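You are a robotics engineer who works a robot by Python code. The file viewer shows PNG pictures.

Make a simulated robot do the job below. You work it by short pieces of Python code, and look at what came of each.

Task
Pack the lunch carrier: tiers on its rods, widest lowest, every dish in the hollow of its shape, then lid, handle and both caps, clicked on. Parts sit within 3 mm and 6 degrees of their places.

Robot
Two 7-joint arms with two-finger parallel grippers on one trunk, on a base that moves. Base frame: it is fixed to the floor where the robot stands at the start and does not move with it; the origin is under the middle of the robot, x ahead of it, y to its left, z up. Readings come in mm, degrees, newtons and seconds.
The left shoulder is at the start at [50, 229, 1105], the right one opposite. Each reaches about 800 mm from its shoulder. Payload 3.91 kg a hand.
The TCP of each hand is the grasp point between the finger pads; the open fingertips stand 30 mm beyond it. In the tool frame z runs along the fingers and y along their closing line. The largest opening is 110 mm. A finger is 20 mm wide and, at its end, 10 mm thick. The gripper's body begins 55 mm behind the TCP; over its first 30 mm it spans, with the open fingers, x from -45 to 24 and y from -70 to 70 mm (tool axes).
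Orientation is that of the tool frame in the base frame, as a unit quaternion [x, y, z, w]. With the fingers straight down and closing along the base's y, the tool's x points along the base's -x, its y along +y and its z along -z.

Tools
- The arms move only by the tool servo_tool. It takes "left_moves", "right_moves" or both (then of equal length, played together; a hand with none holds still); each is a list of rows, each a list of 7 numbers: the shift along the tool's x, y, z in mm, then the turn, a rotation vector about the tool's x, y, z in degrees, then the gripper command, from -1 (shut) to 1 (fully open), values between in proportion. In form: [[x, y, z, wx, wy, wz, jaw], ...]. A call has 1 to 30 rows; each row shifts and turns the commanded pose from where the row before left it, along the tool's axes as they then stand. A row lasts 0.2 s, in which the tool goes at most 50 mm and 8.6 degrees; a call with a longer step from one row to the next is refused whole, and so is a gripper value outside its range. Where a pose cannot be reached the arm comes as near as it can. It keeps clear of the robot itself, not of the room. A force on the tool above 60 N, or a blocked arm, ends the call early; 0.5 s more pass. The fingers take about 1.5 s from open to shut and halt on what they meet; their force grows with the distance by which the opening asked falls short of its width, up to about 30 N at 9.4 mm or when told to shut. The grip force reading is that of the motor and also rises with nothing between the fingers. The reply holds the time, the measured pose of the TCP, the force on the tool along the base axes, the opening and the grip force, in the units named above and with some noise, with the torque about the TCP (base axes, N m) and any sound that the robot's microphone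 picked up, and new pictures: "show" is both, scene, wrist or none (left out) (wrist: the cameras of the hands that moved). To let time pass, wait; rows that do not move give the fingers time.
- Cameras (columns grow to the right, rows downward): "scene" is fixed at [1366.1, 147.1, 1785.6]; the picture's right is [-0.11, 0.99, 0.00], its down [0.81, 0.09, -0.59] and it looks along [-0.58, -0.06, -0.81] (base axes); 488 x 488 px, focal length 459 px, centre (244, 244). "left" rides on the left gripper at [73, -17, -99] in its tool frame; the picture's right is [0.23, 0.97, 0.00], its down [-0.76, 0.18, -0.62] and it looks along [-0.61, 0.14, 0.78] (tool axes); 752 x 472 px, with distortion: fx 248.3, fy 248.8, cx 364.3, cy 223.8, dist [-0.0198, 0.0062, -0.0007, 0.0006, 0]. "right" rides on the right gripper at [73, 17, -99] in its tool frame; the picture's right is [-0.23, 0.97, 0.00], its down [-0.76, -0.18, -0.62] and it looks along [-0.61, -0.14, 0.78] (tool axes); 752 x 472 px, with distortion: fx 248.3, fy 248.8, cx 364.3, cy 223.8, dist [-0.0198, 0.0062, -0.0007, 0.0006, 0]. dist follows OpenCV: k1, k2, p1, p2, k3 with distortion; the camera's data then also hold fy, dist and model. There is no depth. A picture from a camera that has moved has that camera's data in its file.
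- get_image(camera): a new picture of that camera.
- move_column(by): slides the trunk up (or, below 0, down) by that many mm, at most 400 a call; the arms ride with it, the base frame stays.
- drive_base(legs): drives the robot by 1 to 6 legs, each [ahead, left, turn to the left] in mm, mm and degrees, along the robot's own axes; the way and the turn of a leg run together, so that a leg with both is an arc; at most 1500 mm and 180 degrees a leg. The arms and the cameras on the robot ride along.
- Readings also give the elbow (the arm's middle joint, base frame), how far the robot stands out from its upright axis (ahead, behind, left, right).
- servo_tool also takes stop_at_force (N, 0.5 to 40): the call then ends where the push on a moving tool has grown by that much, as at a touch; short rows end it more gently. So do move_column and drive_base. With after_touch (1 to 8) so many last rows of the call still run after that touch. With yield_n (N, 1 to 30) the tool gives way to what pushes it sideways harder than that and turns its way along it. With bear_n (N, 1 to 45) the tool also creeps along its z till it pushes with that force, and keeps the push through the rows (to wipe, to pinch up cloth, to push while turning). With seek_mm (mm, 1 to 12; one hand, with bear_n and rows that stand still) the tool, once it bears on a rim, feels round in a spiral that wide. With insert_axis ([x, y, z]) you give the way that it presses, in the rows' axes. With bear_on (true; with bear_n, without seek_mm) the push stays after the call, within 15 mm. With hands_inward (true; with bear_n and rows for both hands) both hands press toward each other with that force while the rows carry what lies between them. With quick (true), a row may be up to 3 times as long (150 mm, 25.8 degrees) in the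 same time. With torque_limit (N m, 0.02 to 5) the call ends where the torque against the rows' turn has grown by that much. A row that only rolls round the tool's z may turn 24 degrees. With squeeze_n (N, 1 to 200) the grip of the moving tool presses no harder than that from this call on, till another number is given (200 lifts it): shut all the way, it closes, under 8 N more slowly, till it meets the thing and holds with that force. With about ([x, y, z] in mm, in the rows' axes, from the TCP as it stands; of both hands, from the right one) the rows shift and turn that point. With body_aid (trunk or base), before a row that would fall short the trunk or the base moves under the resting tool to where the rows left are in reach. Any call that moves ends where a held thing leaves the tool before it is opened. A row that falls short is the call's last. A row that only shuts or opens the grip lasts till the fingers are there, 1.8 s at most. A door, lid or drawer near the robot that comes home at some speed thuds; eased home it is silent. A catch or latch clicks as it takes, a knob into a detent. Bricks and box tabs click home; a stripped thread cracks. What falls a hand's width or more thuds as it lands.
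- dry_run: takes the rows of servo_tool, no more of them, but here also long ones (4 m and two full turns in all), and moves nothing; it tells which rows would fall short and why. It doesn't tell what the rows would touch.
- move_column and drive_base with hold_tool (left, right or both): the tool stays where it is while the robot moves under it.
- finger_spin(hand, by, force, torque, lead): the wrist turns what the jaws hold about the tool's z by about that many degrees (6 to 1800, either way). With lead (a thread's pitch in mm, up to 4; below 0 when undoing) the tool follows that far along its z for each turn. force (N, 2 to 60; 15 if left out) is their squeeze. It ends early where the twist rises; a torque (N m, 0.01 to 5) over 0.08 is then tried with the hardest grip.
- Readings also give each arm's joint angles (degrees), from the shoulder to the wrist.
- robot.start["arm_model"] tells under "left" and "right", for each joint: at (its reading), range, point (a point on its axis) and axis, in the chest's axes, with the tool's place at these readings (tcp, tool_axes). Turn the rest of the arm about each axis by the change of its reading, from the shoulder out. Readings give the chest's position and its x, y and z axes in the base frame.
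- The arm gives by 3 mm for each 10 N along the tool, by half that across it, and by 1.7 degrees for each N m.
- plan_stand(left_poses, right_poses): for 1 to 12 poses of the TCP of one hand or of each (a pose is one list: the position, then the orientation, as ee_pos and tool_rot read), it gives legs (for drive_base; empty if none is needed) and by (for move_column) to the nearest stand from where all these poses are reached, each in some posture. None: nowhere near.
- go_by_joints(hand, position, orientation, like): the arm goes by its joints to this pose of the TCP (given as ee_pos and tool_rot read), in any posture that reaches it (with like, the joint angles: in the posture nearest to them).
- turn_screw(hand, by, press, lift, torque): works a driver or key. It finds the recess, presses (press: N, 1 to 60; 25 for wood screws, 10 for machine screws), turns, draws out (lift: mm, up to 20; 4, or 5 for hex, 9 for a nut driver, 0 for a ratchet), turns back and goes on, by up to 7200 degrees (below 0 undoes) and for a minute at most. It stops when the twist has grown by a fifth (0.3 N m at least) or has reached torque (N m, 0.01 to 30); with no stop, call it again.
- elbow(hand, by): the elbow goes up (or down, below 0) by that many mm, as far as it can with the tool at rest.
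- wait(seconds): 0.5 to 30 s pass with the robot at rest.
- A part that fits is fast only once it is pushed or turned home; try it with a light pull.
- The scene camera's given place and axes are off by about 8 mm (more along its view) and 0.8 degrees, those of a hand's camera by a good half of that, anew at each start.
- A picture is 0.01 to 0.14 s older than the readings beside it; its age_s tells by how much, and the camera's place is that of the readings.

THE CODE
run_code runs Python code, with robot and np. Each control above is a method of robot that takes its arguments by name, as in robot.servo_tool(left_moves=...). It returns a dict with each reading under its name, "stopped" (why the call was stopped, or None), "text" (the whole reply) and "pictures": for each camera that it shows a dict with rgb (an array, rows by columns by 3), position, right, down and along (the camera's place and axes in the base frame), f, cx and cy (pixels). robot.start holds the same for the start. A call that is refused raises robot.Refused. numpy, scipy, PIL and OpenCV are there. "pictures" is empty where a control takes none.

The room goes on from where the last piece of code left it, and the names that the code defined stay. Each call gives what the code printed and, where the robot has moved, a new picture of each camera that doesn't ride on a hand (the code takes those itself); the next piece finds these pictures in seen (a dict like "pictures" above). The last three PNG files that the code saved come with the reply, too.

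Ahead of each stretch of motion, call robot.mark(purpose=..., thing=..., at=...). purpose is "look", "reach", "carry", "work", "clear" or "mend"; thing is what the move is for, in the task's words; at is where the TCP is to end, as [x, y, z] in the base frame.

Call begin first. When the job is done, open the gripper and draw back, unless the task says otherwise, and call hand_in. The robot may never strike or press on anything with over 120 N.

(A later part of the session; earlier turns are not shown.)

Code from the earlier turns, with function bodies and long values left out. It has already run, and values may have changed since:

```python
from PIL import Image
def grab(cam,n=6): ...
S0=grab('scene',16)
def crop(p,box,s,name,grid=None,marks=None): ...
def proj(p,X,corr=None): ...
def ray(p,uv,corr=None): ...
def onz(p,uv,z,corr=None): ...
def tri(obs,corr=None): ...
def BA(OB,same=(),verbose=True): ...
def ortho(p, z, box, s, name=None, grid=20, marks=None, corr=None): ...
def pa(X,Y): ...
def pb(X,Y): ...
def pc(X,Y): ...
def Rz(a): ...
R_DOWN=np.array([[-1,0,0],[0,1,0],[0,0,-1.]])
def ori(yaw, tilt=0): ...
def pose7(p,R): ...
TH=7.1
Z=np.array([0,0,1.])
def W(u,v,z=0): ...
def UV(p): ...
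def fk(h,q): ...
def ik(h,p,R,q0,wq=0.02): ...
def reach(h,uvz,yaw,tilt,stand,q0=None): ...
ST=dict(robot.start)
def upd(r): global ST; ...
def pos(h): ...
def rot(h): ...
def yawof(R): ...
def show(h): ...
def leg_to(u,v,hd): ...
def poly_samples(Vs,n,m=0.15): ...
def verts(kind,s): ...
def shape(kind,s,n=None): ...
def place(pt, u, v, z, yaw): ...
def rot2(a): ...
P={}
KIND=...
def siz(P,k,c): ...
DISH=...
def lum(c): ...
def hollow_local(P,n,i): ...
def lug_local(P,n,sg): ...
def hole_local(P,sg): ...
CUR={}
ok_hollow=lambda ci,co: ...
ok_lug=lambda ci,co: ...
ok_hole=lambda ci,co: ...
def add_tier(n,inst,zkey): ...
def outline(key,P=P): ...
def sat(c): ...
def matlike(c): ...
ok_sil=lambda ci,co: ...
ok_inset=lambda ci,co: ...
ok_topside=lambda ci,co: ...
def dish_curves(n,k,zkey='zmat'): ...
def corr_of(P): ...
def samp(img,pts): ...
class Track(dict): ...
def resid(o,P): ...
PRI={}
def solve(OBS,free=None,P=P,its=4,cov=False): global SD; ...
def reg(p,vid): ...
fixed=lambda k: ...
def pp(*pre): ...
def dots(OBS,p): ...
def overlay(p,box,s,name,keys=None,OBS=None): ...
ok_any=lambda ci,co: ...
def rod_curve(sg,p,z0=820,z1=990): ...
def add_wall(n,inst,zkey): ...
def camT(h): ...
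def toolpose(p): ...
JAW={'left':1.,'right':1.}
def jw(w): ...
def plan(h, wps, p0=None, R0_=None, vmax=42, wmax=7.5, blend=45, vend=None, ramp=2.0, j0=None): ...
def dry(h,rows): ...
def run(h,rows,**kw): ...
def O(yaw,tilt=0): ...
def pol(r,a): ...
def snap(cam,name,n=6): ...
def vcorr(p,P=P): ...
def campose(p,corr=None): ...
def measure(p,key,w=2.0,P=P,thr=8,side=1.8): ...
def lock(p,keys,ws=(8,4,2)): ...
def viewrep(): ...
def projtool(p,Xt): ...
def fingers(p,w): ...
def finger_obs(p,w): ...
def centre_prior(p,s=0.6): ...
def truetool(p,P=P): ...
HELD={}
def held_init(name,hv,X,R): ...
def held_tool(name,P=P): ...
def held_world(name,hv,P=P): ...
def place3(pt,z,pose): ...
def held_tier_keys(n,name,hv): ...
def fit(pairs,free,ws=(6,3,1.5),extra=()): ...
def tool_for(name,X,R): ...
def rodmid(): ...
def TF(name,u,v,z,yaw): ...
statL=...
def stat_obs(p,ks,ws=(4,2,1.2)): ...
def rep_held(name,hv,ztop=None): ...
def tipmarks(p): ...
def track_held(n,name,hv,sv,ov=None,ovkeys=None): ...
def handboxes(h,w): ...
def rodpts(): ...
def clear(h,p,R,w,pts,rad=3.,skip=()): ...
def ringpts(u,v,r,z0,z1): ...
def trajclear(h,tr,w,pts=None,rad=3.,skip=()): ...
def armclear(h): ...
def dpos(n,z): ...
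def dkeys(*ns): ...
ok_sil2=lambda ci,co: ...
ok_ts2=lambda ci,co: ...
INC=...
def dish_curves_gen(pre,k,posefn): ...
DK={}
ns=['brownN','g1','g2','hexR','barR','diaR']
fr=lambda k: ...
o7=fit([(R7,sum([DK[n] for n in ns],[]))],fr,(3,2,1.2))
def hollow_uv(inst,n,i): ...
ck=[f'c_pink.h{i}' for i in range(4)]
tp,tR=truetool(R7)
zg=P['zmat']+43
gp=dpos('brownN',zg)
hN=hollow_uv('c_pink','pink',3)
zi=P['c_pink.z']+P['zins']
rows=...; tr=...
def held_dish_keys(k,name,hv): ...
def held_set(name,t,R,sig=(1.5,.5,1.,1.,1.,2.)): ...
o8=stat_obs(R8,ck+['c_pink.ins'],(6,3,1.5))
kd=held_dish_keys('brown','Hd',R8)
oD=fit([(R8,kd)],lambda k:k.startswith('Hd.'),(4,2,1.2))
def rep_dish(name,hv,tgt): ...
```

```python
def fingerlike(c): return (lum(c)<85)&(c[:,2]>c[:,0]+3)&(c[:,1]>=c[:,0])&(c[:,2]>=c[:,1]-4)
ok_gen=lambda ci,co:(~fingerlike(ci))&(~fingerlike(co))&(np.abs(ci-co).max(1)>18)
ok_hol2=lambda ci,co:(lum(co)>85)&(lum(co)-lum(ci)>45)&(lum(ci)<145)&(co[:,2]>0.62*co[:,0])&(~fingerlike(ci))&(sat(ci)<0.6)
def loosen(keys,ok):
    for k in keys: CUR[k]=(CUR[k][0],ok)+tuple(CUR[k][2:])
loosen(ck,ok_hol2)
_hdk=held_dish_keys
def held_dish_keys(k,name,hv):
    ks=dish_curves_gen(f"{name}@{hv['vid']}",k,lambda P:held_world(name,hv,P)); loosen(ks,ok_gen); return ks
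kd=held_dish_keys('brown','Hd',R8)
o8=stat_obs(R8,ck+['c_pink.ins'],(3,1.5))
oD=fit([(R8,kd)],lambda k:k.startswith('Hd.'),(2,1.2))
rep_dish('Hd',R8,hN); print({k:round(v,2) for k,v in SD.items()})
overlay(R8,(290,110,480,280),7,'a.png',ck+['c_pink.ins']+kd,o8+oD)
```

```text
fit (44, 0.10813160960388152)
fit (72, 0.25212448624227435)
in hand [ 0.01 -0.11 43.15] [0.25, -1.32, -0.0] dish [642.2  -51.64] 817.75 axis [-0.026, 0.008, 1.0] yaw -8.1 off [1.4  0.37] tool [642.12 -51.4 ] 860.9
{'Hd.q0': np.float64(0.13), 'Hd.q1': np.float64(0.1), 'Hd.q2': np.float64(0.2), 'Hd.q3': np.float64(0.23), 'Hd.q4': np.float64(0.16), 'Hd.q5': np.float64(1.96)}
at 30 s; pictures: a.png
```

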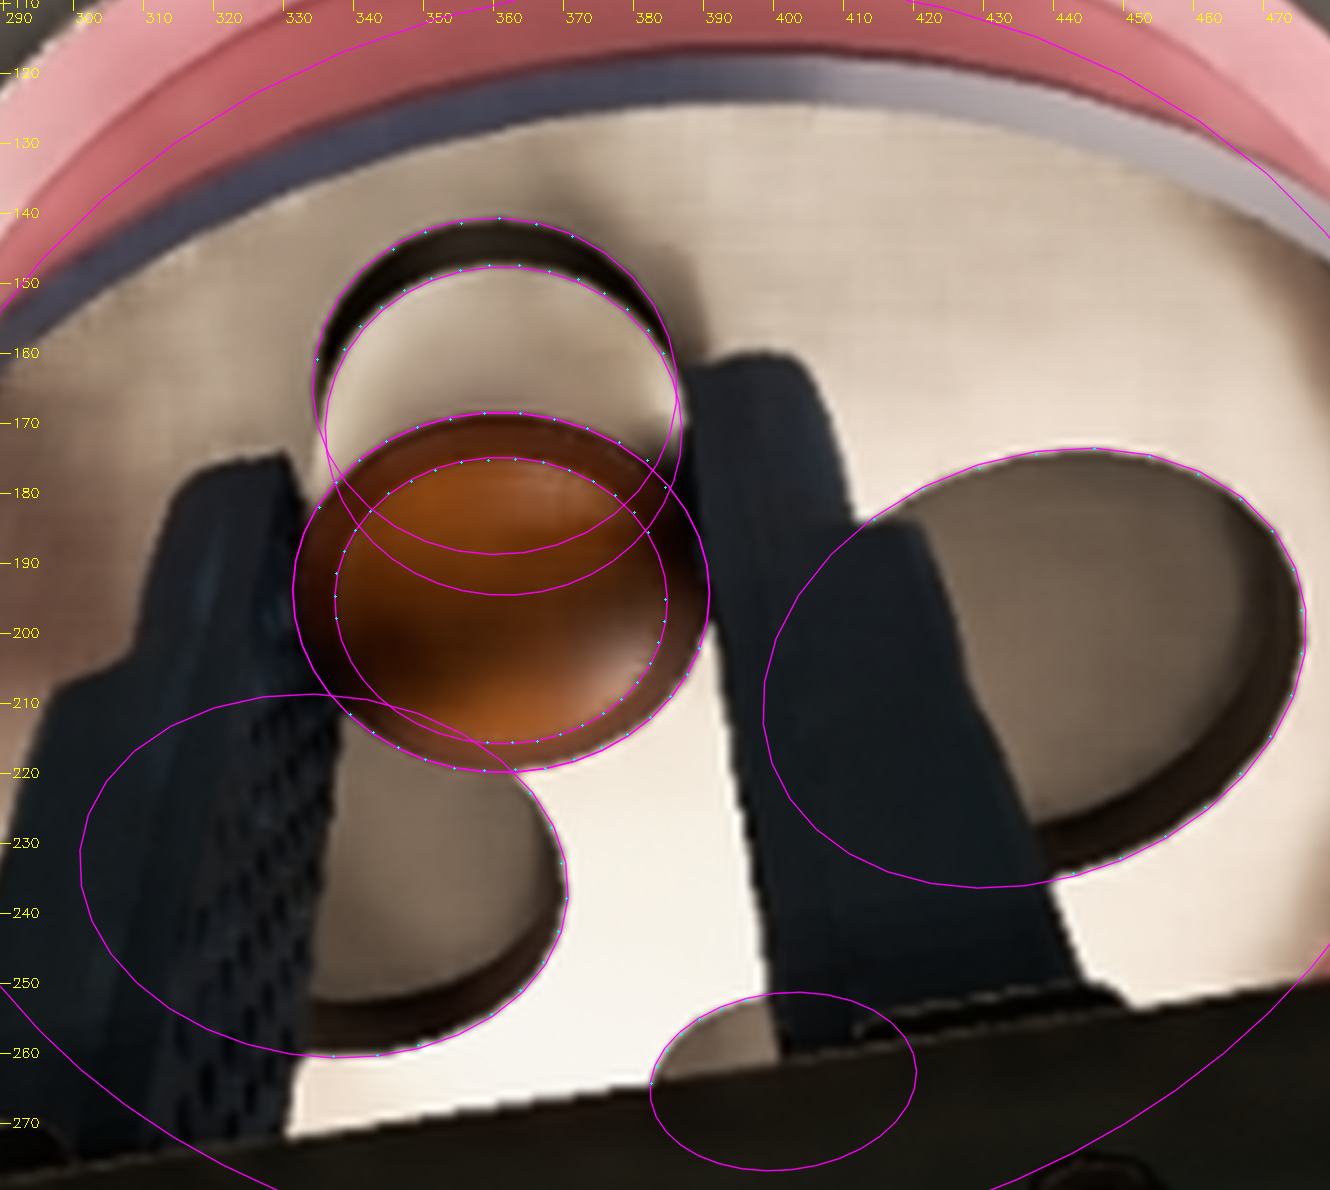

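```python
def insert_rows(h,hv,dxy,dz_free,dz_total,dR=None):
    tp,tR=truetool(hv); R1_=tR if dR is None else dR@tR
    p1=tp+W(*dxy)-Z*dz_free
    rows,_=plan(h,[(p1,R1_,None)],tp,tR,vmax=4,ramp=0.8)
    rows+=[[0,0,0,0,0,0,JAW[h]]]
    rows2,_=plan(h,[(p1-Z*(dz_total-dz_free),R1_,None)],p1,R1_,vmax=3.5,ramp=0)
    return rows+rows2
z0=pos('right')[2]
r=run('right',insert_rows('right',R8,(-1.1,-0.4),2,17.5),stop_at_force=4); print(pos('right')[2]-z0)
snap('right','R9'); centre_prior(R9,1.0); o9=stat_obs(R9,ck[:3]+['c_pink.ins'],(5,3,1.5)); rep_dish('Hd',R9,hN)
kd=held_dish_keys('brown','Hd',R9)
overlay(R9,(290,110,480,280),5,'a.png',ck+kd,o9)
```

```text
["right joints allow a turn about the tool's z of: [280.0, -80.0]", "stopped in row 8 (right hand): the force on the tool changed by as much as was asked; the commanded pose now lies on the row's line, as far along as the tool got"]
right uv [640.7 -52.1] z 846.3 yaw -8.25 zaxis [0.004, -0.002, -1.0] F [-0.6, -0.1, 0.3] M [0.03, 0.01, -0.01] w 31.0 13.7 q [83.4, 13.9, -106.1, 96.2, -98.9, 73.4, -87.3] elb [ 595. -335.] 1124.7 stop stopped in row 8 (right hand): the force on the tool changed by as much as was asked; the commanded pose now lies on the row's line, as far along as the tool got t 32.7
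-14.300000000000068
R9 cam off [ 73.08  17.94 -97.93] [-0.07 -0.02 -0.11]
fit (29, 0.15289757914705954)
in hand [ 0.01 -0.11 43.15] [0.25, -1.32, -0.0] dish [641.77 -52.29] 803.73 axis [-0.027, 0.006, 1.0] yaw -8.12 off [ 0.97 -0.28] tool [641.61 -52.11] 846.88
at 33 s; pictures: scene, a.png
```

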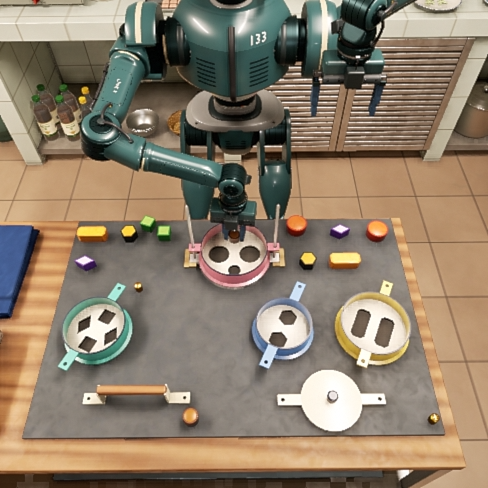

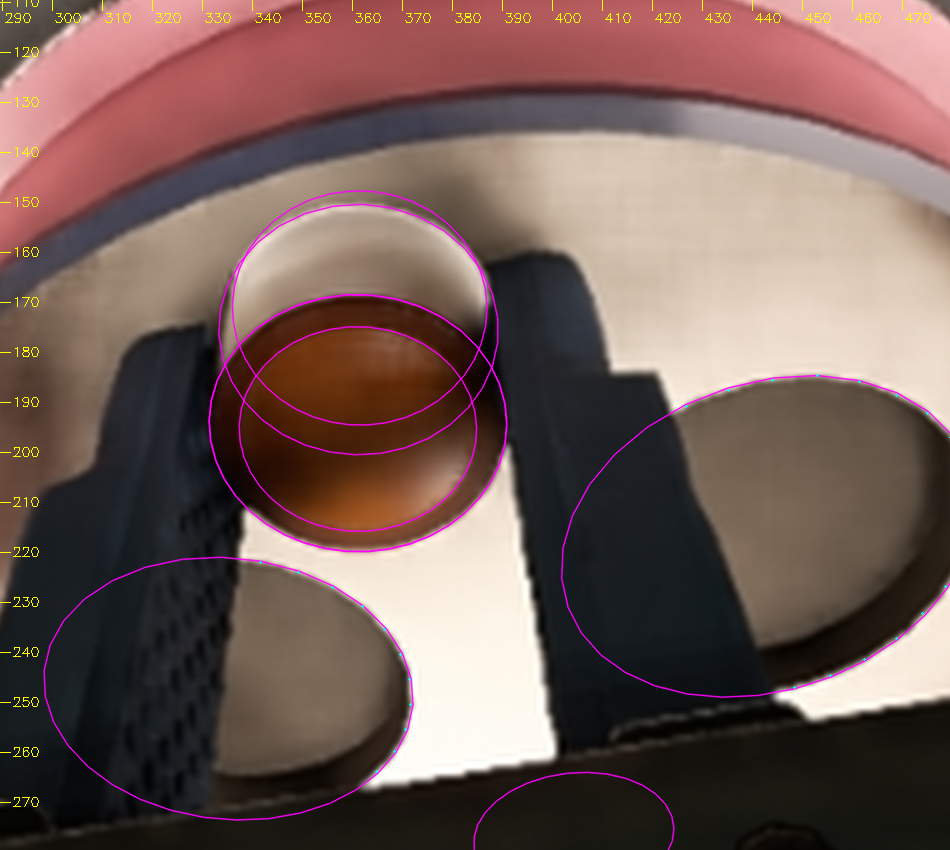

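```python
# handle, lid, caps from the pictures at hand
P.update({'han.u':1056.,'han.v':-262.,'han.yaw':-90.,'han.t':3.,'lid.u':1061.,'lid.v':159.,'lid.yaw':-90.,'lid.t':3.,'lid.R':65.,'lid.tl':3.})
def hp(P): return W(P['han.u'],P['han.v'],P['zmat']),Rz(TH+P['han.yaw'])
def lp(P): return W(P['lid.u'],P['lid.v'],P['zmat']),Rz(TH+P['lid.yaw'])
for nm,z in [('handle',792),('lid',792),('lid',796)]:
    a,b={'handle':(pc(129,173),pc(561,169)),'lid':(pc(1003,178),pc(1440,175))}[nm]; A=onz(S0,a,z);B=onz(S0,b,z); print(nm,z,UV(A),UV(B),np.linalg.norm(A-B))
crop(S7,(70,370,210,435),12,'a.png',10);crop(S7,(265,360,450,440),10,'b.png',10)
a=np.hstack([crop(L7,(105,205,235,265),7,None,10),crop(L7,(270,225,370,285),7,None,10)]);Image.fromarray(a).save('c.png')
def dish_in_tool(tilt):
    # dish axis through tool point (3,0,30); lowest finger corner 13 mm over the dish's bottom
    R=O(0,tilt); h=13+7*np.sin(np.radians(tilt)); return np.array([3,0,30.])+R.T@(-Z*h)
def cur_q(h): return np.array(ST[h+'_joint angles'])
def armsim(h,p,R,stand,q0):
    u0,v0,hd,zc=stand; Rb=Rz(TH+hd); c=W(u0,v0,zc); q,e=ik(h,Rb.T@(p-c),Rb.T@R,q0,0.01); pts=fk(h,q)[2]@Rb.T+c; rp=rodpts(); out=[]
    for a,b,r in [(pts[1],pts[3],55),(pts[3],pts[5],38)]:
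        t=np.clip((rp-a)@(b-a)/((b-a)@(b-a)),0,1); out.append(round(np.linalg.norm(rp-a-t[:,None]*(b-a),axis=1).min()-r))
    print(q.round(0),round(e,1),'elb',UV(pts[3]).round(0),pts[3,2].round(0),'clr',out,'d',np.linalg.norm(pts[5]-pts[1]).round(0)); return q
for tilt,hd,yaw in [(25,50,-15),(30,45,-15),(30,40,-15),(30,45,0)]:
    print(tilt,hd,yaw); R=O(yaw,tilt); gp=dpos('brownF',P['zmat'])-R@dish_in_tool(tilt); q=cur_q('right')
    for p,RR,h_ in [(W(650,-52,1060),O(-10),0),(W(830,-125,1055),R,0),(W(830,-125,1055),R,hd/2),(W(830,-125,1055),R,hd),(gp+W(-25,0,50),R,hd),(gp,R,hd)]: q=armsim('right',p,RR,(242,-55,h_,1170),q)
```

```text
handle 792 [1054.46 -366.77] [1054.8  -158.89] 207.8820858398061
lid 792 [1061.4   53.2] [1062.24  262.15] 208.94509047418873
lid 796 [1062.67   52.89] [1063.5   260.99] 208.10626764301384
25 50 -15
[102.  15. -90.  97. -78.  92. -88.] 0.0 elb [ 589. -346.] 1235.0 clr [261, 211] d 434.0
[ 104.   17. -100.   79. -100.   81. -102.] 0.0 elb [ 586. -355.] 1240.0 clr [270, 189] d 498.0
[ 109.   56. -104.  106. -104.   89.  -90.] 0.0 elb [ 652. -388.] 1229.0 clr [247, 189] d 397.0
[ 112.   99.  -97.  126. -110.  103.  -94.] 0.0 elb [ 668. -384.] 1156.0 clr [182, 168] d 314.0
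[  83.   72. -104.   58. -103.   56. -120.] 0.0 elb [ 743. -265.] 1151.0 clr [119, 143] d 552.0
[  73.   62. -102.   39.  -94.   49. -129.] 0.0 elb [ 751. -216.] 1118.0 clr [78, 104] d 589.0
30 45 -15
[102.  15. -90.  97. -78.  92. -88.] 0.0 elb [ 589. -346.] 1235.0 clr [261, 211] d 434.0
[ 105.   17. -102.   82. -105.   79.  -98.] 0.0 elb [ 585. -358.] 1242.0 clr [274, 183] d 485.0
[ 110.   52. -106.  107. -108.   87.  -87.] 0.0 elb [ 646. -386.] 1235.0 clr [254, 183] d 394.0
[ 113.   91. -102.  126. -114.  100.  -90.] 0.0 elb [ 670. -389.] 1172.0 clr [196, 167] d 314.0
[  84.   65. -107.   59. -110.   54. -113.] 0.0 elb [ 736. -271.] 1149.0 clr [123, 138] d 550.0
[  75.   55. -104.   40. -102.   47. -122.] 0.0 elb [ 742. -224.] 1114.0 clr [78, 99] d 587.0
30 40 -15
[102.  15. -90.  97. -78.  92. -88.] 0.0 elb [ 589. -346.] 1235.0 clr [261, 211] d 434.0
[ 105.   17. -102.   82. -105.   79.  -98.] 0.0 elb [ 585. -358.] 1242.0 clr [274, 183] d 485.0
[ 109.   48. -106.  105. -108.   86.  -88.] 0.0 elb [ 641. -384.] 1238.0 clr [259, 183] d 404.0
[ 113.   82. -105.  122. -113.   97.  -88.] 0.0 elb [ 670. -392.] 1191.0 clr [210, 173] d 330.0
[  84.   56. -106.   53. -108.   54. -115.] 0.0 elb [ 730. -265.] 1143.0 clr [119, 130] d 564.0
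[  74.   44. -102.   29. -100.   47. -128.] 0.0 elb [ 730. -209.] 1101.0 clr [61, 78] d 600.0
30 45 0
[102.  15. -90.  97. -78.  92. -88.] 0.0 elb [ 589. -346.] 1235.0 clr [261, 211] d 434.0
[ 103.   22. -100.   86. -105.   73. -112.] 0.0 elb [ 580. -382.] 1235.0 clr [286, 181] d 473.0
[ 108.   57. -103.  110. -109.   81. -103.] 0.0 elb [ 636. -409.] 1223.0 clr [260, 180] d 383.0
[ 110.   96.  -98.  128. -114.   93. -106.] 0.0 elb [ 652. -408.] 1163.0 clr [203, 169] d 305.0
[  82.   69. -104.   62. -106.   48. -131.] 0.0 elb [ 728. -294.] 1148.0 clr [133, 145] d 544.0
[  73.   60. -101.   44.  -97.   40. -141.] 0.0 elb [ 738. -249.] 1116.0 clr [91, 110] d 581.0
at 33 s; pictures: a.png, b.png, c.png
```

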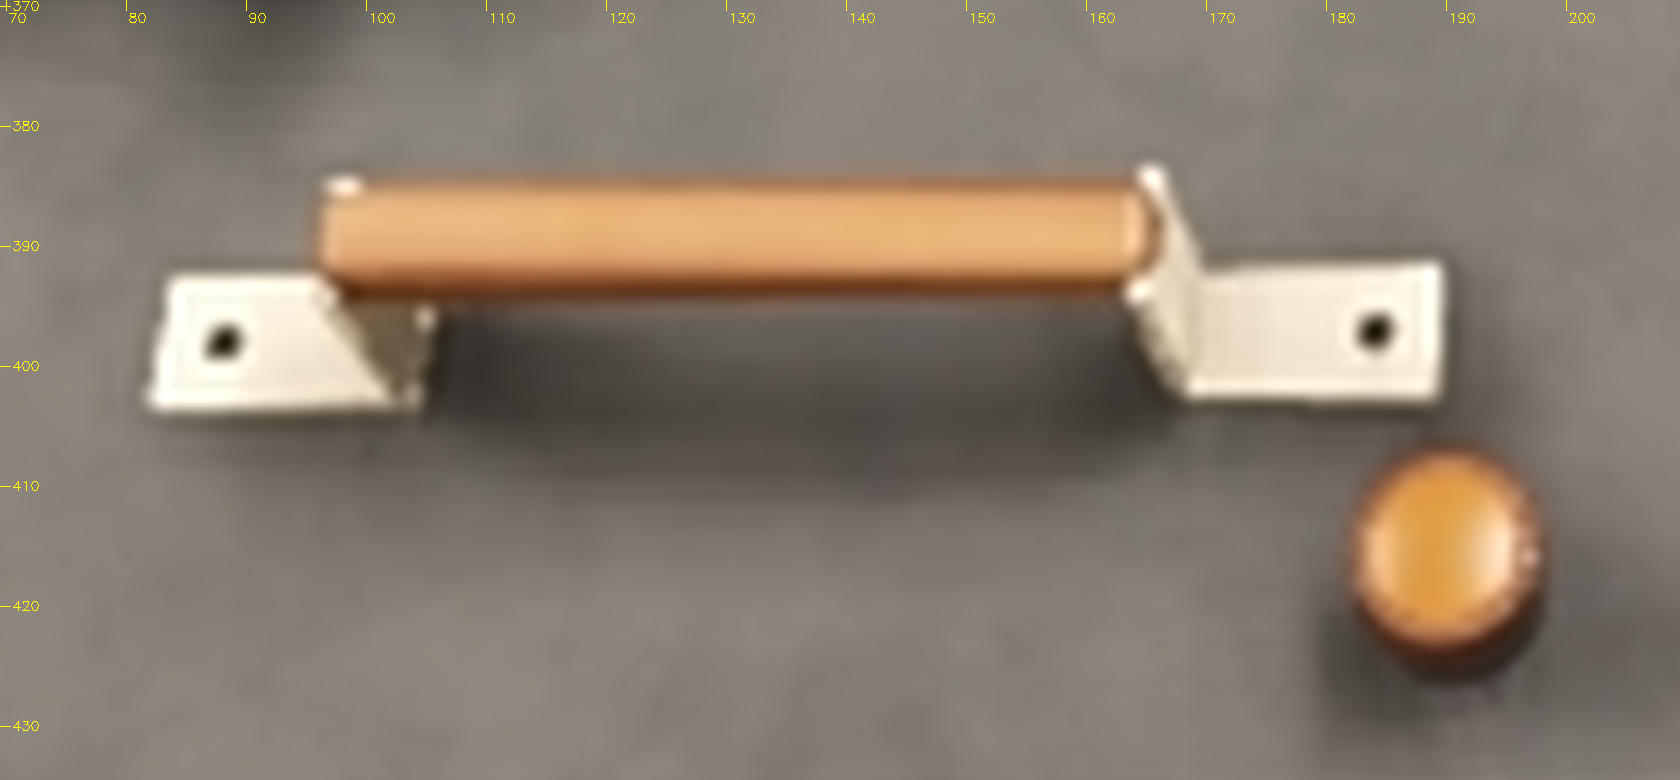

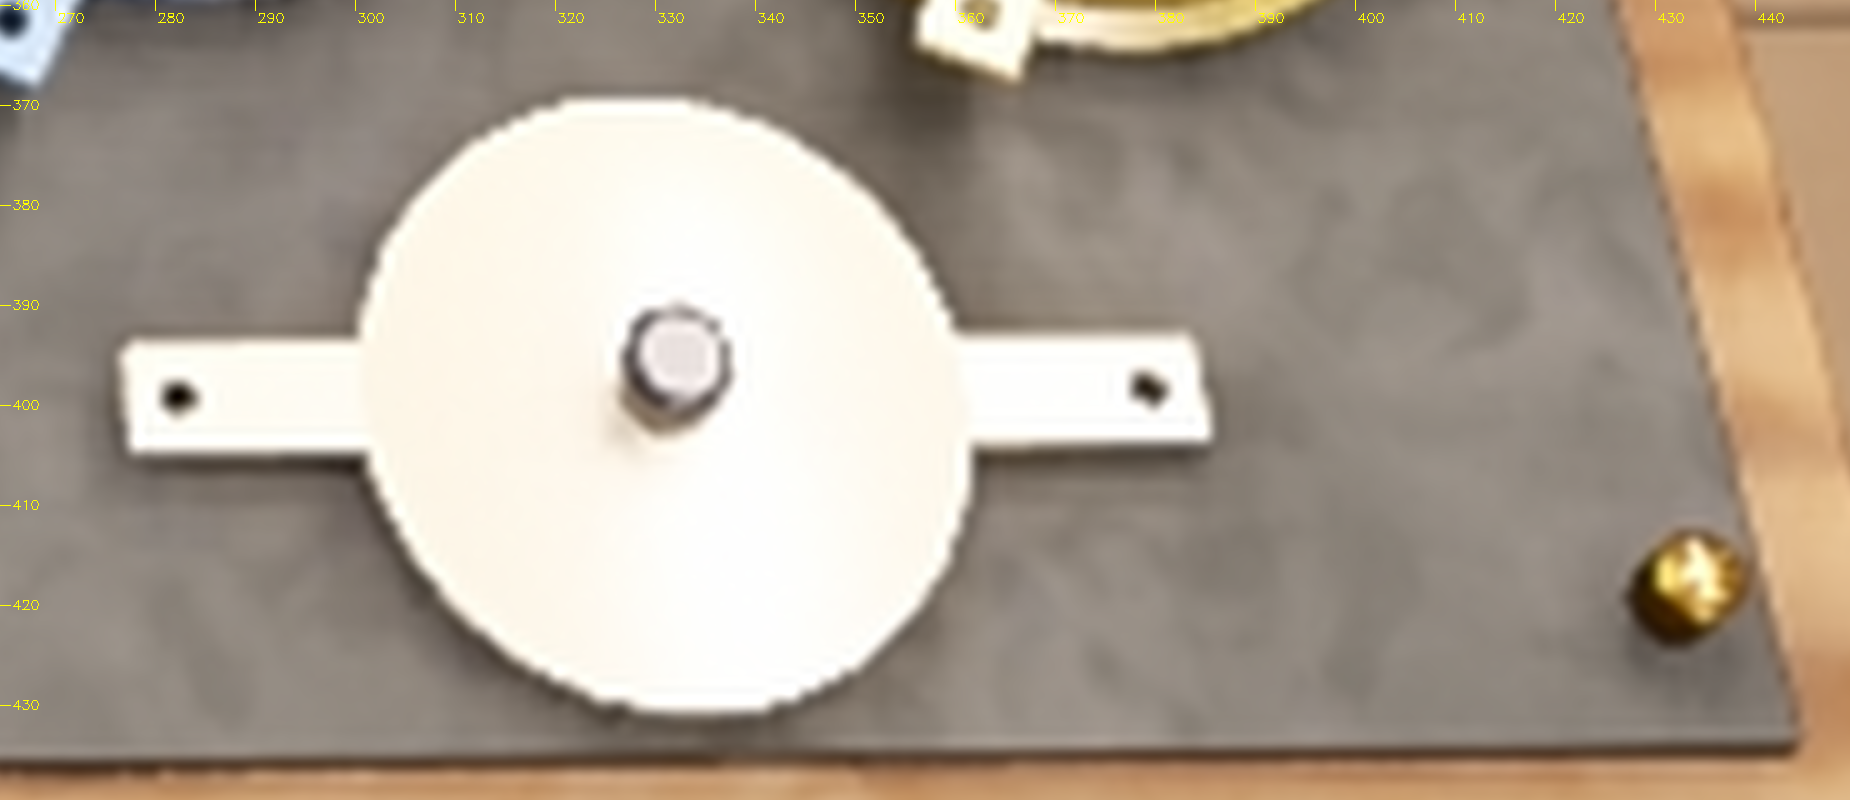

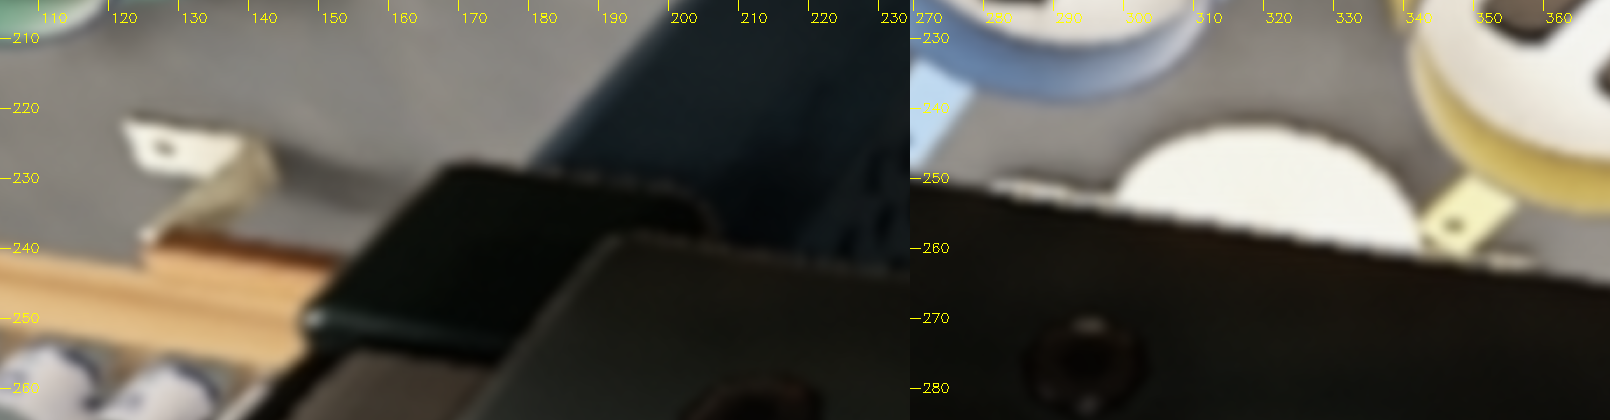

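```python
for z in [835,840,845,850,855]: print(z,UV(onz(S7,(131,389.3),z)),UV(onz(S7,(165.3,383.7),z)),UV(onz(S7,(164.3,393.8),z)))
P['han.u'],P['han.v']=1054.6,-262.8
hanpts=np.array([W(1054.6+du,v,z) for du in (-12,0,12) for v in np.arange(-335,-190,4.) for z in (845,862)]+[W(1054.6+du,v,z) for du in (-12,0,12) for v in (-335,-190) for z in np.arange(790,862,4.)])
for tilt,yaw in [(30,0),(30,-10),(30,-15),(30,-20),(25,-15)]:
    R=O(yaw,tilt); gp=dpos('brownF',P['zmat'])-R@dish_in_tool(tilt); print(tilt,yaw,UV(gp),gp[2],clear('right',gp,R,50,hanpts,0))
hF=hollow_uv('c_pink','pink',2)
for yaw in [0,-5,-10,-15]:
    R=O(yaw,30); pp_=W(*hF,P['c_pink.z']+6.5)-R@dish_in_tool(30); print(yaw,clear('right',pp_,R,42,rodpts()),clear('right',pp_,R,42,ringpts(P['c_pink.u'],P['c_pink.v'],83,zi,zi+31.5),1)); armsim('right',pp_,R,(242,-55,0,1170),cur_q('right'))
```

```text
835 [1051.07 -265.87] [1039.97 -195.08] [1061.27 -195.19]
840 [1052.78 -264.61] [1041.74 -194.19] [1062.92 -194.3 ]
845 [1054.48 -263.35] [1043.5 -193.3] [1064.57 -193.41]
850 [1056.19 -262.09] [1045.27 -192.41] [1066.23 -192.52]
855 [1057.9  -260.83] [1047.04 -191.52] [1067.88 -191.63]
30 0 [1087.7  -141.87] 833.0939017632704 (7.1, 'f-')
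30 -10 [1087.89 -139.72] 833.0939017632704 (12.1, 'body')
30 -15 [1088.12 -138.66] 833.0939017632704 (14.2, 'f-')
30 -20 [1088.45 -137.63] 833.0939017632704 (15.7, 'f-')
25 -15 [1090.48 -139.29] 833.5285558782438 (14.2, 'f-')
0 (34.7, 'body') (13.4, 't-')
[  85.   11. -114.   95. -130.   68.  -80.] 0.0 elb [ 598. -324.] 1134.0 clr [177, 45] d 442.0
-5 (30.0, 'body') (11.6, 't+')
[  85.    9. -113.   93. -129.   70.  -76.] 0.0 elb [ 599. -315.] 1134.0 clr [169, 48] d 448.0
-10 (24.5, 'body') (9.8, 't+')
[  85.    7. -113.   92. -128.   73.  -72.] 0.0 elb [ 600. -306.] 1133.0 clr [162, 50] d 454.0
-15 (18.3, 'body') (8.2, 't+')
[  85.    6. -113.   90. -126.   75.  -68.] 0.0 elb [ 600. -297.] 1133.0 clr [156, 52] d 460.0
at 33 s; pictures: none, as the robot has not moved
```

```python
tp,tR=truetool(R9)
robot.mark(purpose='clear',thing='near small round (brown) dish',at=(tp+Z*60).tolist())
r=run('right',[[0,0,0.7,0,0,0,jw(43)],[0,0,0,0,0,0,jw(43)]])
Rg=O(-17,30); gp=dpos('brownF',P['zmat'])-Rg@dish_in_tool(30)
p1=tp-Z*.7
rows,tr=plan('right',[(p1+Z*55,None,43,25),(W(690,-52,1010),O(-8,8),50),(W(770,-75,1065),O(-12,20),50),(W(870,-120,1060),Rg,50)],p1,tR,vmax=42,blend=[25,50,40])
print(len(rows),dry('right',rows),trajclear('right',tr,50))
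robot.mark(purpose='reach',thing='far small round (brown) dish',at=gp.tolist())
r=run('right',rows)
r=upd(robot.drive_base(legs=[[0,0,48]],hold_tool='right')); print(r['stopped'],r['robot x, y, heading'],r['stands out']); show('right');show('left')
rows,tr=plan('right',[(gp+W(-60,0,120),Rg,50),(gp+W(-8,0,50),Rg,50,28)],vmax=42,blend=40)
print(len(rows),dry('right',rows+plan('right',[(gp,Rg,50)],*tr[-1])[0]),trajclear('right',tr,50),trajclear('right',tr,50,hanpts,0))
```

```text
["right joints allow a turn about the tool's z of: [280.0, -80.0]"]
right uv [639.4 -52.7] z 847.2 yaw -8.25 zaxis [0.004, -0.002, -1.0] F [-0.3, 0.2, 0.2] M [0.0, -0.03, 0.02] w 42.7 0.0 q [83.4, 13.9, -106.1, 96.4, -98.9, 73.4, -87.1] elb [ 595. -335.] 1124.7 stop None t 33.4
12 every row is in reach (35.8, 'body', [655.0, -52.0], 931)
["right joints allow a turn about the tool's z of: [300.0, -70.0]"]
right uv [ 867. -121.] z 1060.4 yaw -16.79 zaxis [0.494, -0.081, -0.866] F [-0.4, 0.9, -0.4] M [-0.02, 0.0, 0.0] w 49.7 0.1 q [102.7, 13.0, -99.7, 69.6, -104.9, 79.4, -104.5] elb [ 589. -332.] 1234.9 stop None t 36.3
None [242.5, -14.9, 55.0] [415.0, 295.0, 518.0, 599.0]
right uv [ 866.9 -123.1] z 1061.2 yaw -17.2 zaxis [0.493, -0.088, -0.866] F [-1.1, -0.9, -0.7] M [0.0, 0.01, 0.0] w 49.7 0.1 q [114.7, 93.1, -102.5, 118.8, -115.8, 100.2, -94.5] elb [ 681. -373.] 1162.8 stop None t 43.5
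left uv [301.1 360.6] z 1204.7 yaw 47.93 zaxis [0.002, 0.001, -1.0] F [0.5, 0.3, -0.1] M [-0.02, -0.02, 0.01] w 110.0 0.0 q [-18.8, 133.3, 47.3, 112.2, 135.1, -91.1, 47.9] elb [  3. 347.] 1378.1 stop None t 43.5
10 every row is in reach (120.3, 'cam', [875.0, -124.0], 1056) (16.4, 'f-', 'end')
at 44 s; pictures: scene
```

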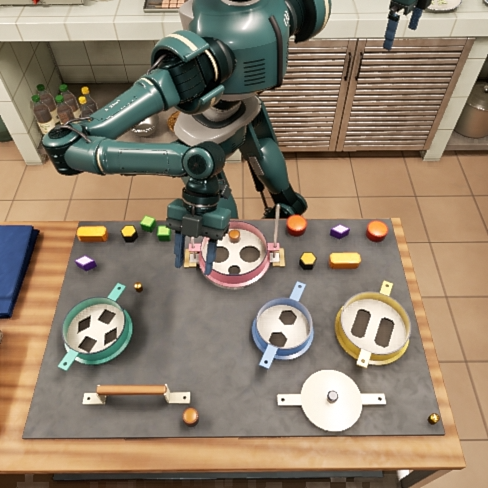

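```python
snap('right','R10')
r=run('right',rows); print(armclear('right'))
snap('right','R11');snap('scene','S11'); centre_prior(R11,1.2)
o11=stat_obs(R11,DK['brownF'],(6,3,1.5)); tp,tR=truetool(R11);print(UV(tp),tp[2],yawof(tR))
overlay(R11,(0,0,752,320),2.5,'a.png',DK['brownF'],o11); crop(R10,(0,0,752,320),2.5,'b.png',50)
```

```text
R10 cam off [ 73.19  17.11 -97.06] [-0.2   0.05 -0.07]
["right joints allow a turn about the tool's z of: [290.0, -50.0]"]
right uv [1080.1 -136.5] z 882.3 yaw -17.03 zaxis [0.491, -0.084, -0.867] F [-0.1, 1.1, 0.1] M [0.03, -0.03, -0.02] w 49.7 0.1 q [86.5, 65.7, -113.2, 53.7, -104.0, 51.7, -114.7] elb [ 742. -246.] 1153.9 stop None t 46.0
[115, 137]
R11 cam off [ 74.04  19.12 -96.9 ] [ 0.06 -0.08 -0.06]
fit (57, 0.21426001808245754)
[1078.47 -134.96] 881.9983601532726 -17.00170121491206
at 46 s; pictures: scene, a.png, b.png
```

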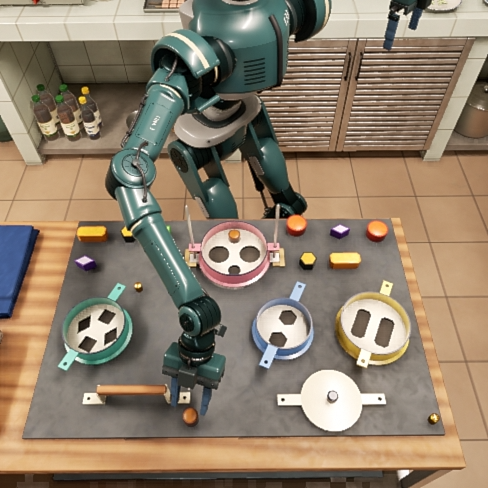

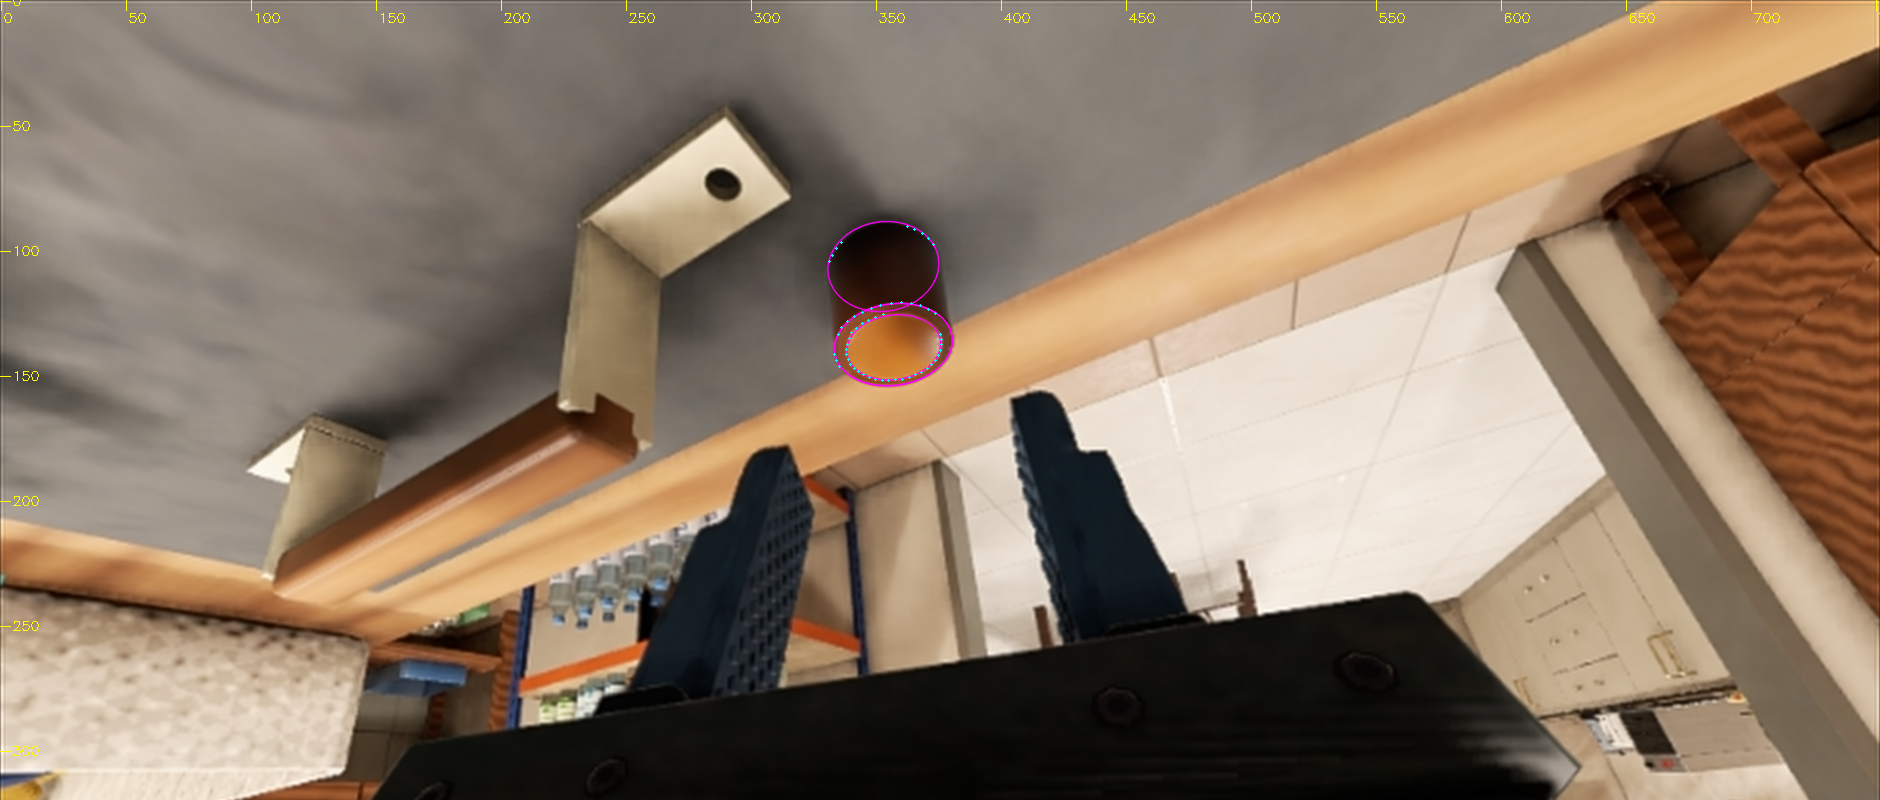

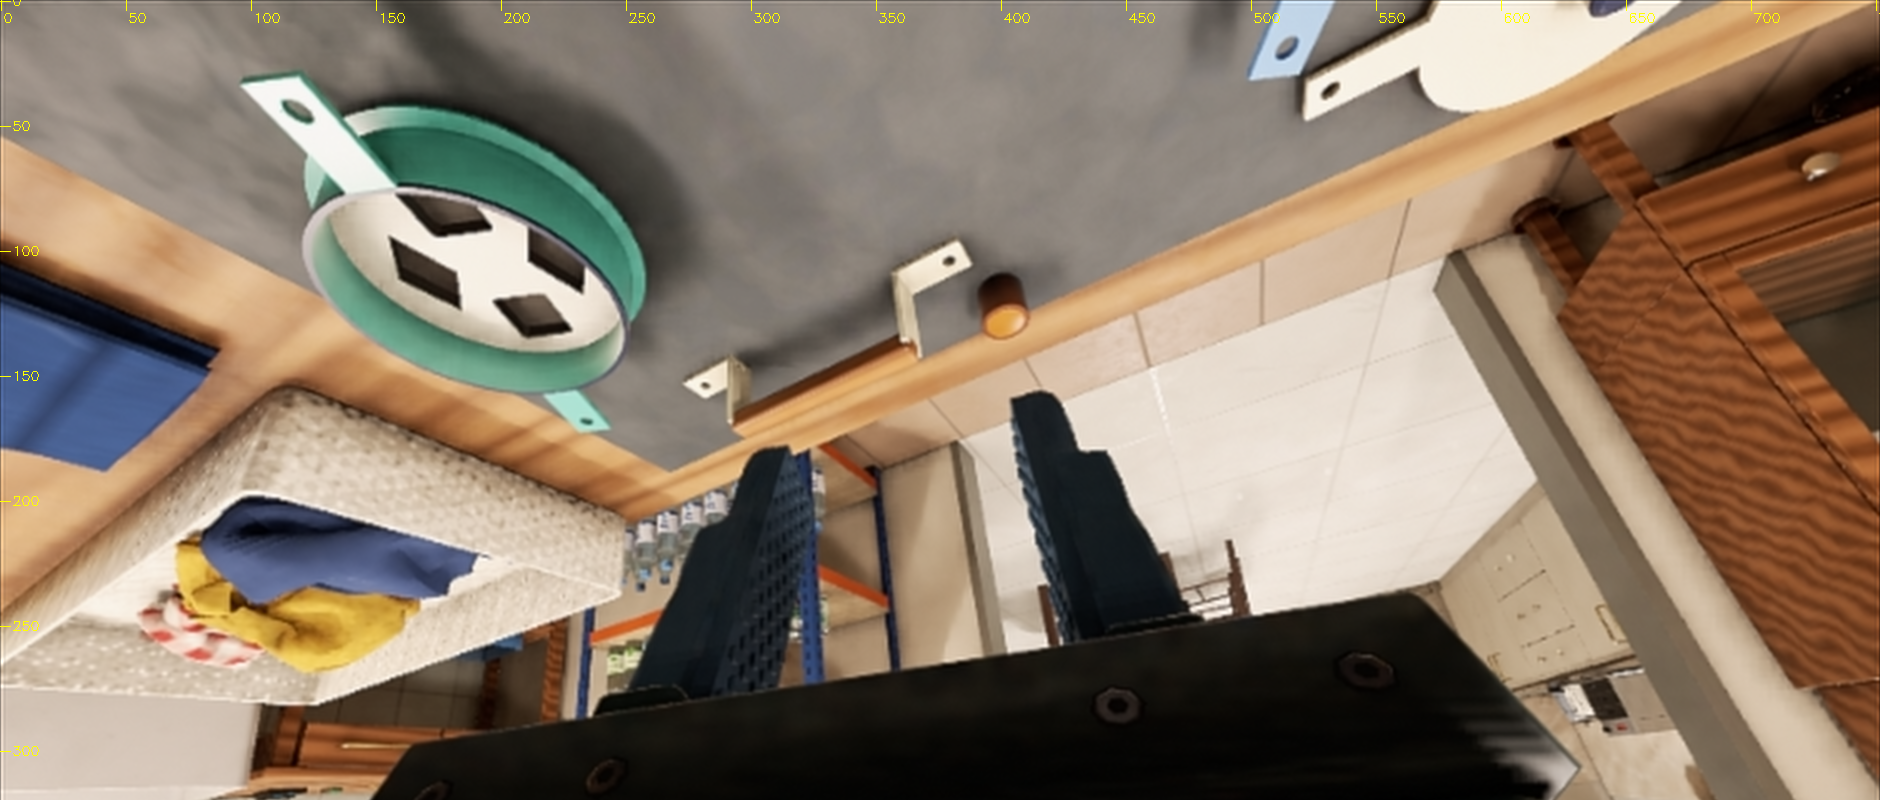

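```python
rows,tr=plan('right',[(gp+Z*22,Rg,44),(gp,Rg,44)],tp,tR,vmax=18,blend=8); print(trajclear('right',tr,50,hanpts,0))
r=run('right',rows+[[0,0,0,0,0,0,-1]],squeeze_n=15)
assert 26<ST['right_grip_width']<34
Rp=O(0,30); seat=W(*hF,P['c_pink.z']+6.5)-Rp@dish_in_tool(30)
robot.mark(purpose='carry',thing='far small round (brown) dish',at=seat.tolist())
rows,tr=plan('right',[(gp+W(-8,6,70),Rg,None,28),(W(1000,-105,990),O(-10,30)),(W(830,-60,1020),Rp)],gp,Rg,vmax=42,blend=[30,50]); print(len(rows),dry('right',rows),trajclear('right',tr,32),trajclear('right',tr,32,hanpts,0))
r=run('right',rows); print(armclear('right'))
q=cur_q('right')
for hd in [48,36,24,12,0]: q=armsim('right',pos('right'),rot('right'),(242,-52,hd,1170),q)
```

```text
(14.8, 'f-', [1088.0, -138.0], 850)
["right joints allow a turn about the tool's z of: [290.0, -50.0]"]
right uv [1089.8 -141.1] z 833.1 yaw -16.92 zaxis [0.491, -0.083, -0.867] F [-0.2, -0.3, 0.4] M [-0.02, -0.02, 0.02] w 30.6 12.3 q [76.9, 59.3, -111.6, 41.4, -97.5, 44.6, -119.4] elb [ 745. -217.] 1122.2 stop None t 48.3
12 every row is in reach (85.8, 'cam', 'end') (21.8, 'body', [1088.0, -138.0], 839)
["right joints allow a turn about the tool's z of: [260.0, -70.0]"]
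right uv [830.5 -63.4] z 1020.8 yaw 0.02 zaxis [0.499, 0.062, -0.864] F [0.4, 0.1, -0.4] M [0.02, 0.0, -0.02] w 30.6 11.8 q [103.1, 89.9, -100.1, 126.5, -118.3, 89.3, -95.9] elb [ 683. -360.] 1169.0 stop None t 51.2
[177, 140]
[ 103.   90. -100.  127. -118.   90.  -95.] 0.0 elb [ 690. -360.] 1171.0 clr [177, 141] d 308.0
[ 101.   69. -100.  118. -116.   86.  -94.] 0.0 elb [ 687. -360.] 1191.0 clr [199, 147] d 350.0
[  99.   49.  -98.  107. -115.   83.  -96.] 0.0 elb [ 668. -356.] 1200.0 clr [216, 149] d 396.0
[  97.   31.  -97.   94. -114.   79. -102.] 0.0 elb [ 637. -347.] 1201.0 clr [224, 149] d 445.0
[  96.   13.  -95.   80. -112.   76. -109.] 0.0 elb [ 597. -331.] 1198.0 clr [222, 147] d 494.0
at 51 s; pictures: scene
```

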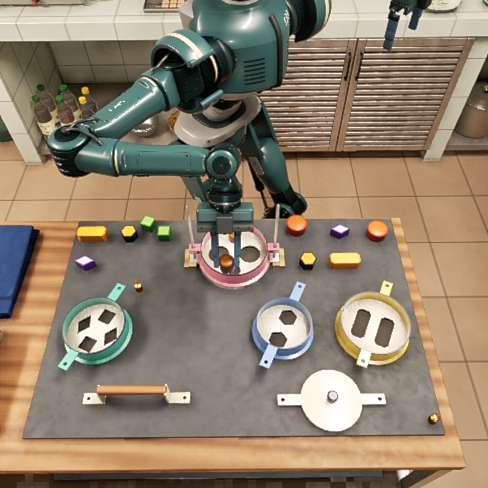

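```python
lg=leg_to(244,-51,0); print(lg)
r=upd(robot.drive_base(legs=[lg],hold_tool='right')); print(r['stopped'],r['robot x, y, heading'],UV(r['robot x, y, heading'][:2])); show('right')
pre=seat+Z*16
rows,tr=plan('right',[(pre+W(8,0,70),Rp),(pre+Z*30,None,None,20),(pre,None,None,16)],vmax=36,blend=[30,10]); print(len(rows),dry('right',rows),trajclear('right',tr,32))
q=cur_q('right')
for p_,R_ in tr[::2]+tr[-1:]: q=armsim('right',p_,R_,(244,-51,0,1170),q)
r=run('right',rows); print(armclear('right'))
snap('right','R12');snap('scene','S12');snap('left','L12'); centre_prior(R12,1.2)
held_set('Hd',dish_in_tool(30),Rp.T@Rz(TH),(1.5,.5,1.5,.4,.6,.4))
o12=stat_obs(R12,ck[:3]+['c_pink.ins'],(6,3,1.5))
kd=held_dish_keys('brown','Hd',R12)
oD=fit([(R12,kd)],lambda k:k.startswith('Hd.'),(4,2,1.2)); rep_dish('Hd',R12,hF)
overlay(R12,(170,0,620,290),4,'a.png',ck+['c_pink.ins']+kd,o12+oD)
```

```text
[2.2859122410622015, -8.047221887916608, -47.9]
None [245.2, -26.3, 7.5] [240.07 -56.41]
right uv [831.7 -59.4] z 1020.0 yaw 0.27 zaxis [0.497, 0.065, -0.865] F [-0.4, 0.5, 0.4] M [0.0, 0.0, 0.01] w 30.6 12.5 q [96.3, 11.9, -96.2, 79.4, -111.4, 75.6, -108.4] elb [ 602. -328.] 1198.9 stop None t 58.5
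10 every row is in reach (33.6, 'body', [758.0, -54.0], 952)
[  96.   13.  -97.   81. -112.   75. -108.] 0.0 elb [ 599. -329.] 1199.0 clr [221, 144] d 489.0
[  93.   15.  -99.   92. -117.   76.  -98.] 0.0 elb [ 599. -340.] 1183.0 clr [217, 113] d 454.0
[  89.   15. -103.  100. -124.   77.  -88.] 0.0 elb [ 598. -342.] 1159.0 clr [204, 86] d 423.0
[  85.   15. -106.  100. -129.   75.  -85.] 0.0 elb [ 597. -339.] 1139.0 clr [190, 65] d 425.0
[  83.   14. -107.   98. -132.   73.  -84.] 0.0 elb [ 596. -335.] 1125.0 clr [180, 51] d 432.0
[  82.   14. -108.   97. -132.   73.  -84.] 0.0 elb [ 596. -335.] 1123.0 clr [179, 49] d 433.0
["right joints allow a turn about the tool's z of: [290.0, -110.0]"]
right uv [727.4 -54. ] z 861.8 yaw 0.28 zaxis [0.499, 0.065, -0.864] F [0.4, 0.3, -0.2] M [0.01, 0.04, 0.02] w 30.6 12.9 q [83.0, 13.0, -108.2, 97.3, -131.4, 72.6, -82.9] elb [ 602. -334.] 1126.5 stop None t 60.9
[181, 49]
R12 cam off [ 72.53  19.   -98.59] [-0.04  0.1   0.05]
L12 cam off [ 75.07 -17.2  -98.95] [-0.04  0.03 -0.07]
fit (31, 0.24401067415273991)
fit (70, 0.29237438337849575)
in hand [11.29 -0.15 43.94] [-0.45, 0.11, 0.26] dish [739.45 -52.75] 818.82 axis [0.001, -0.01, 1.0] yaw 0.26 off [-1.24 -0.29] tool [727.18 -52.72] 862.49
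at 61 s; pictures: scene, a.png
```

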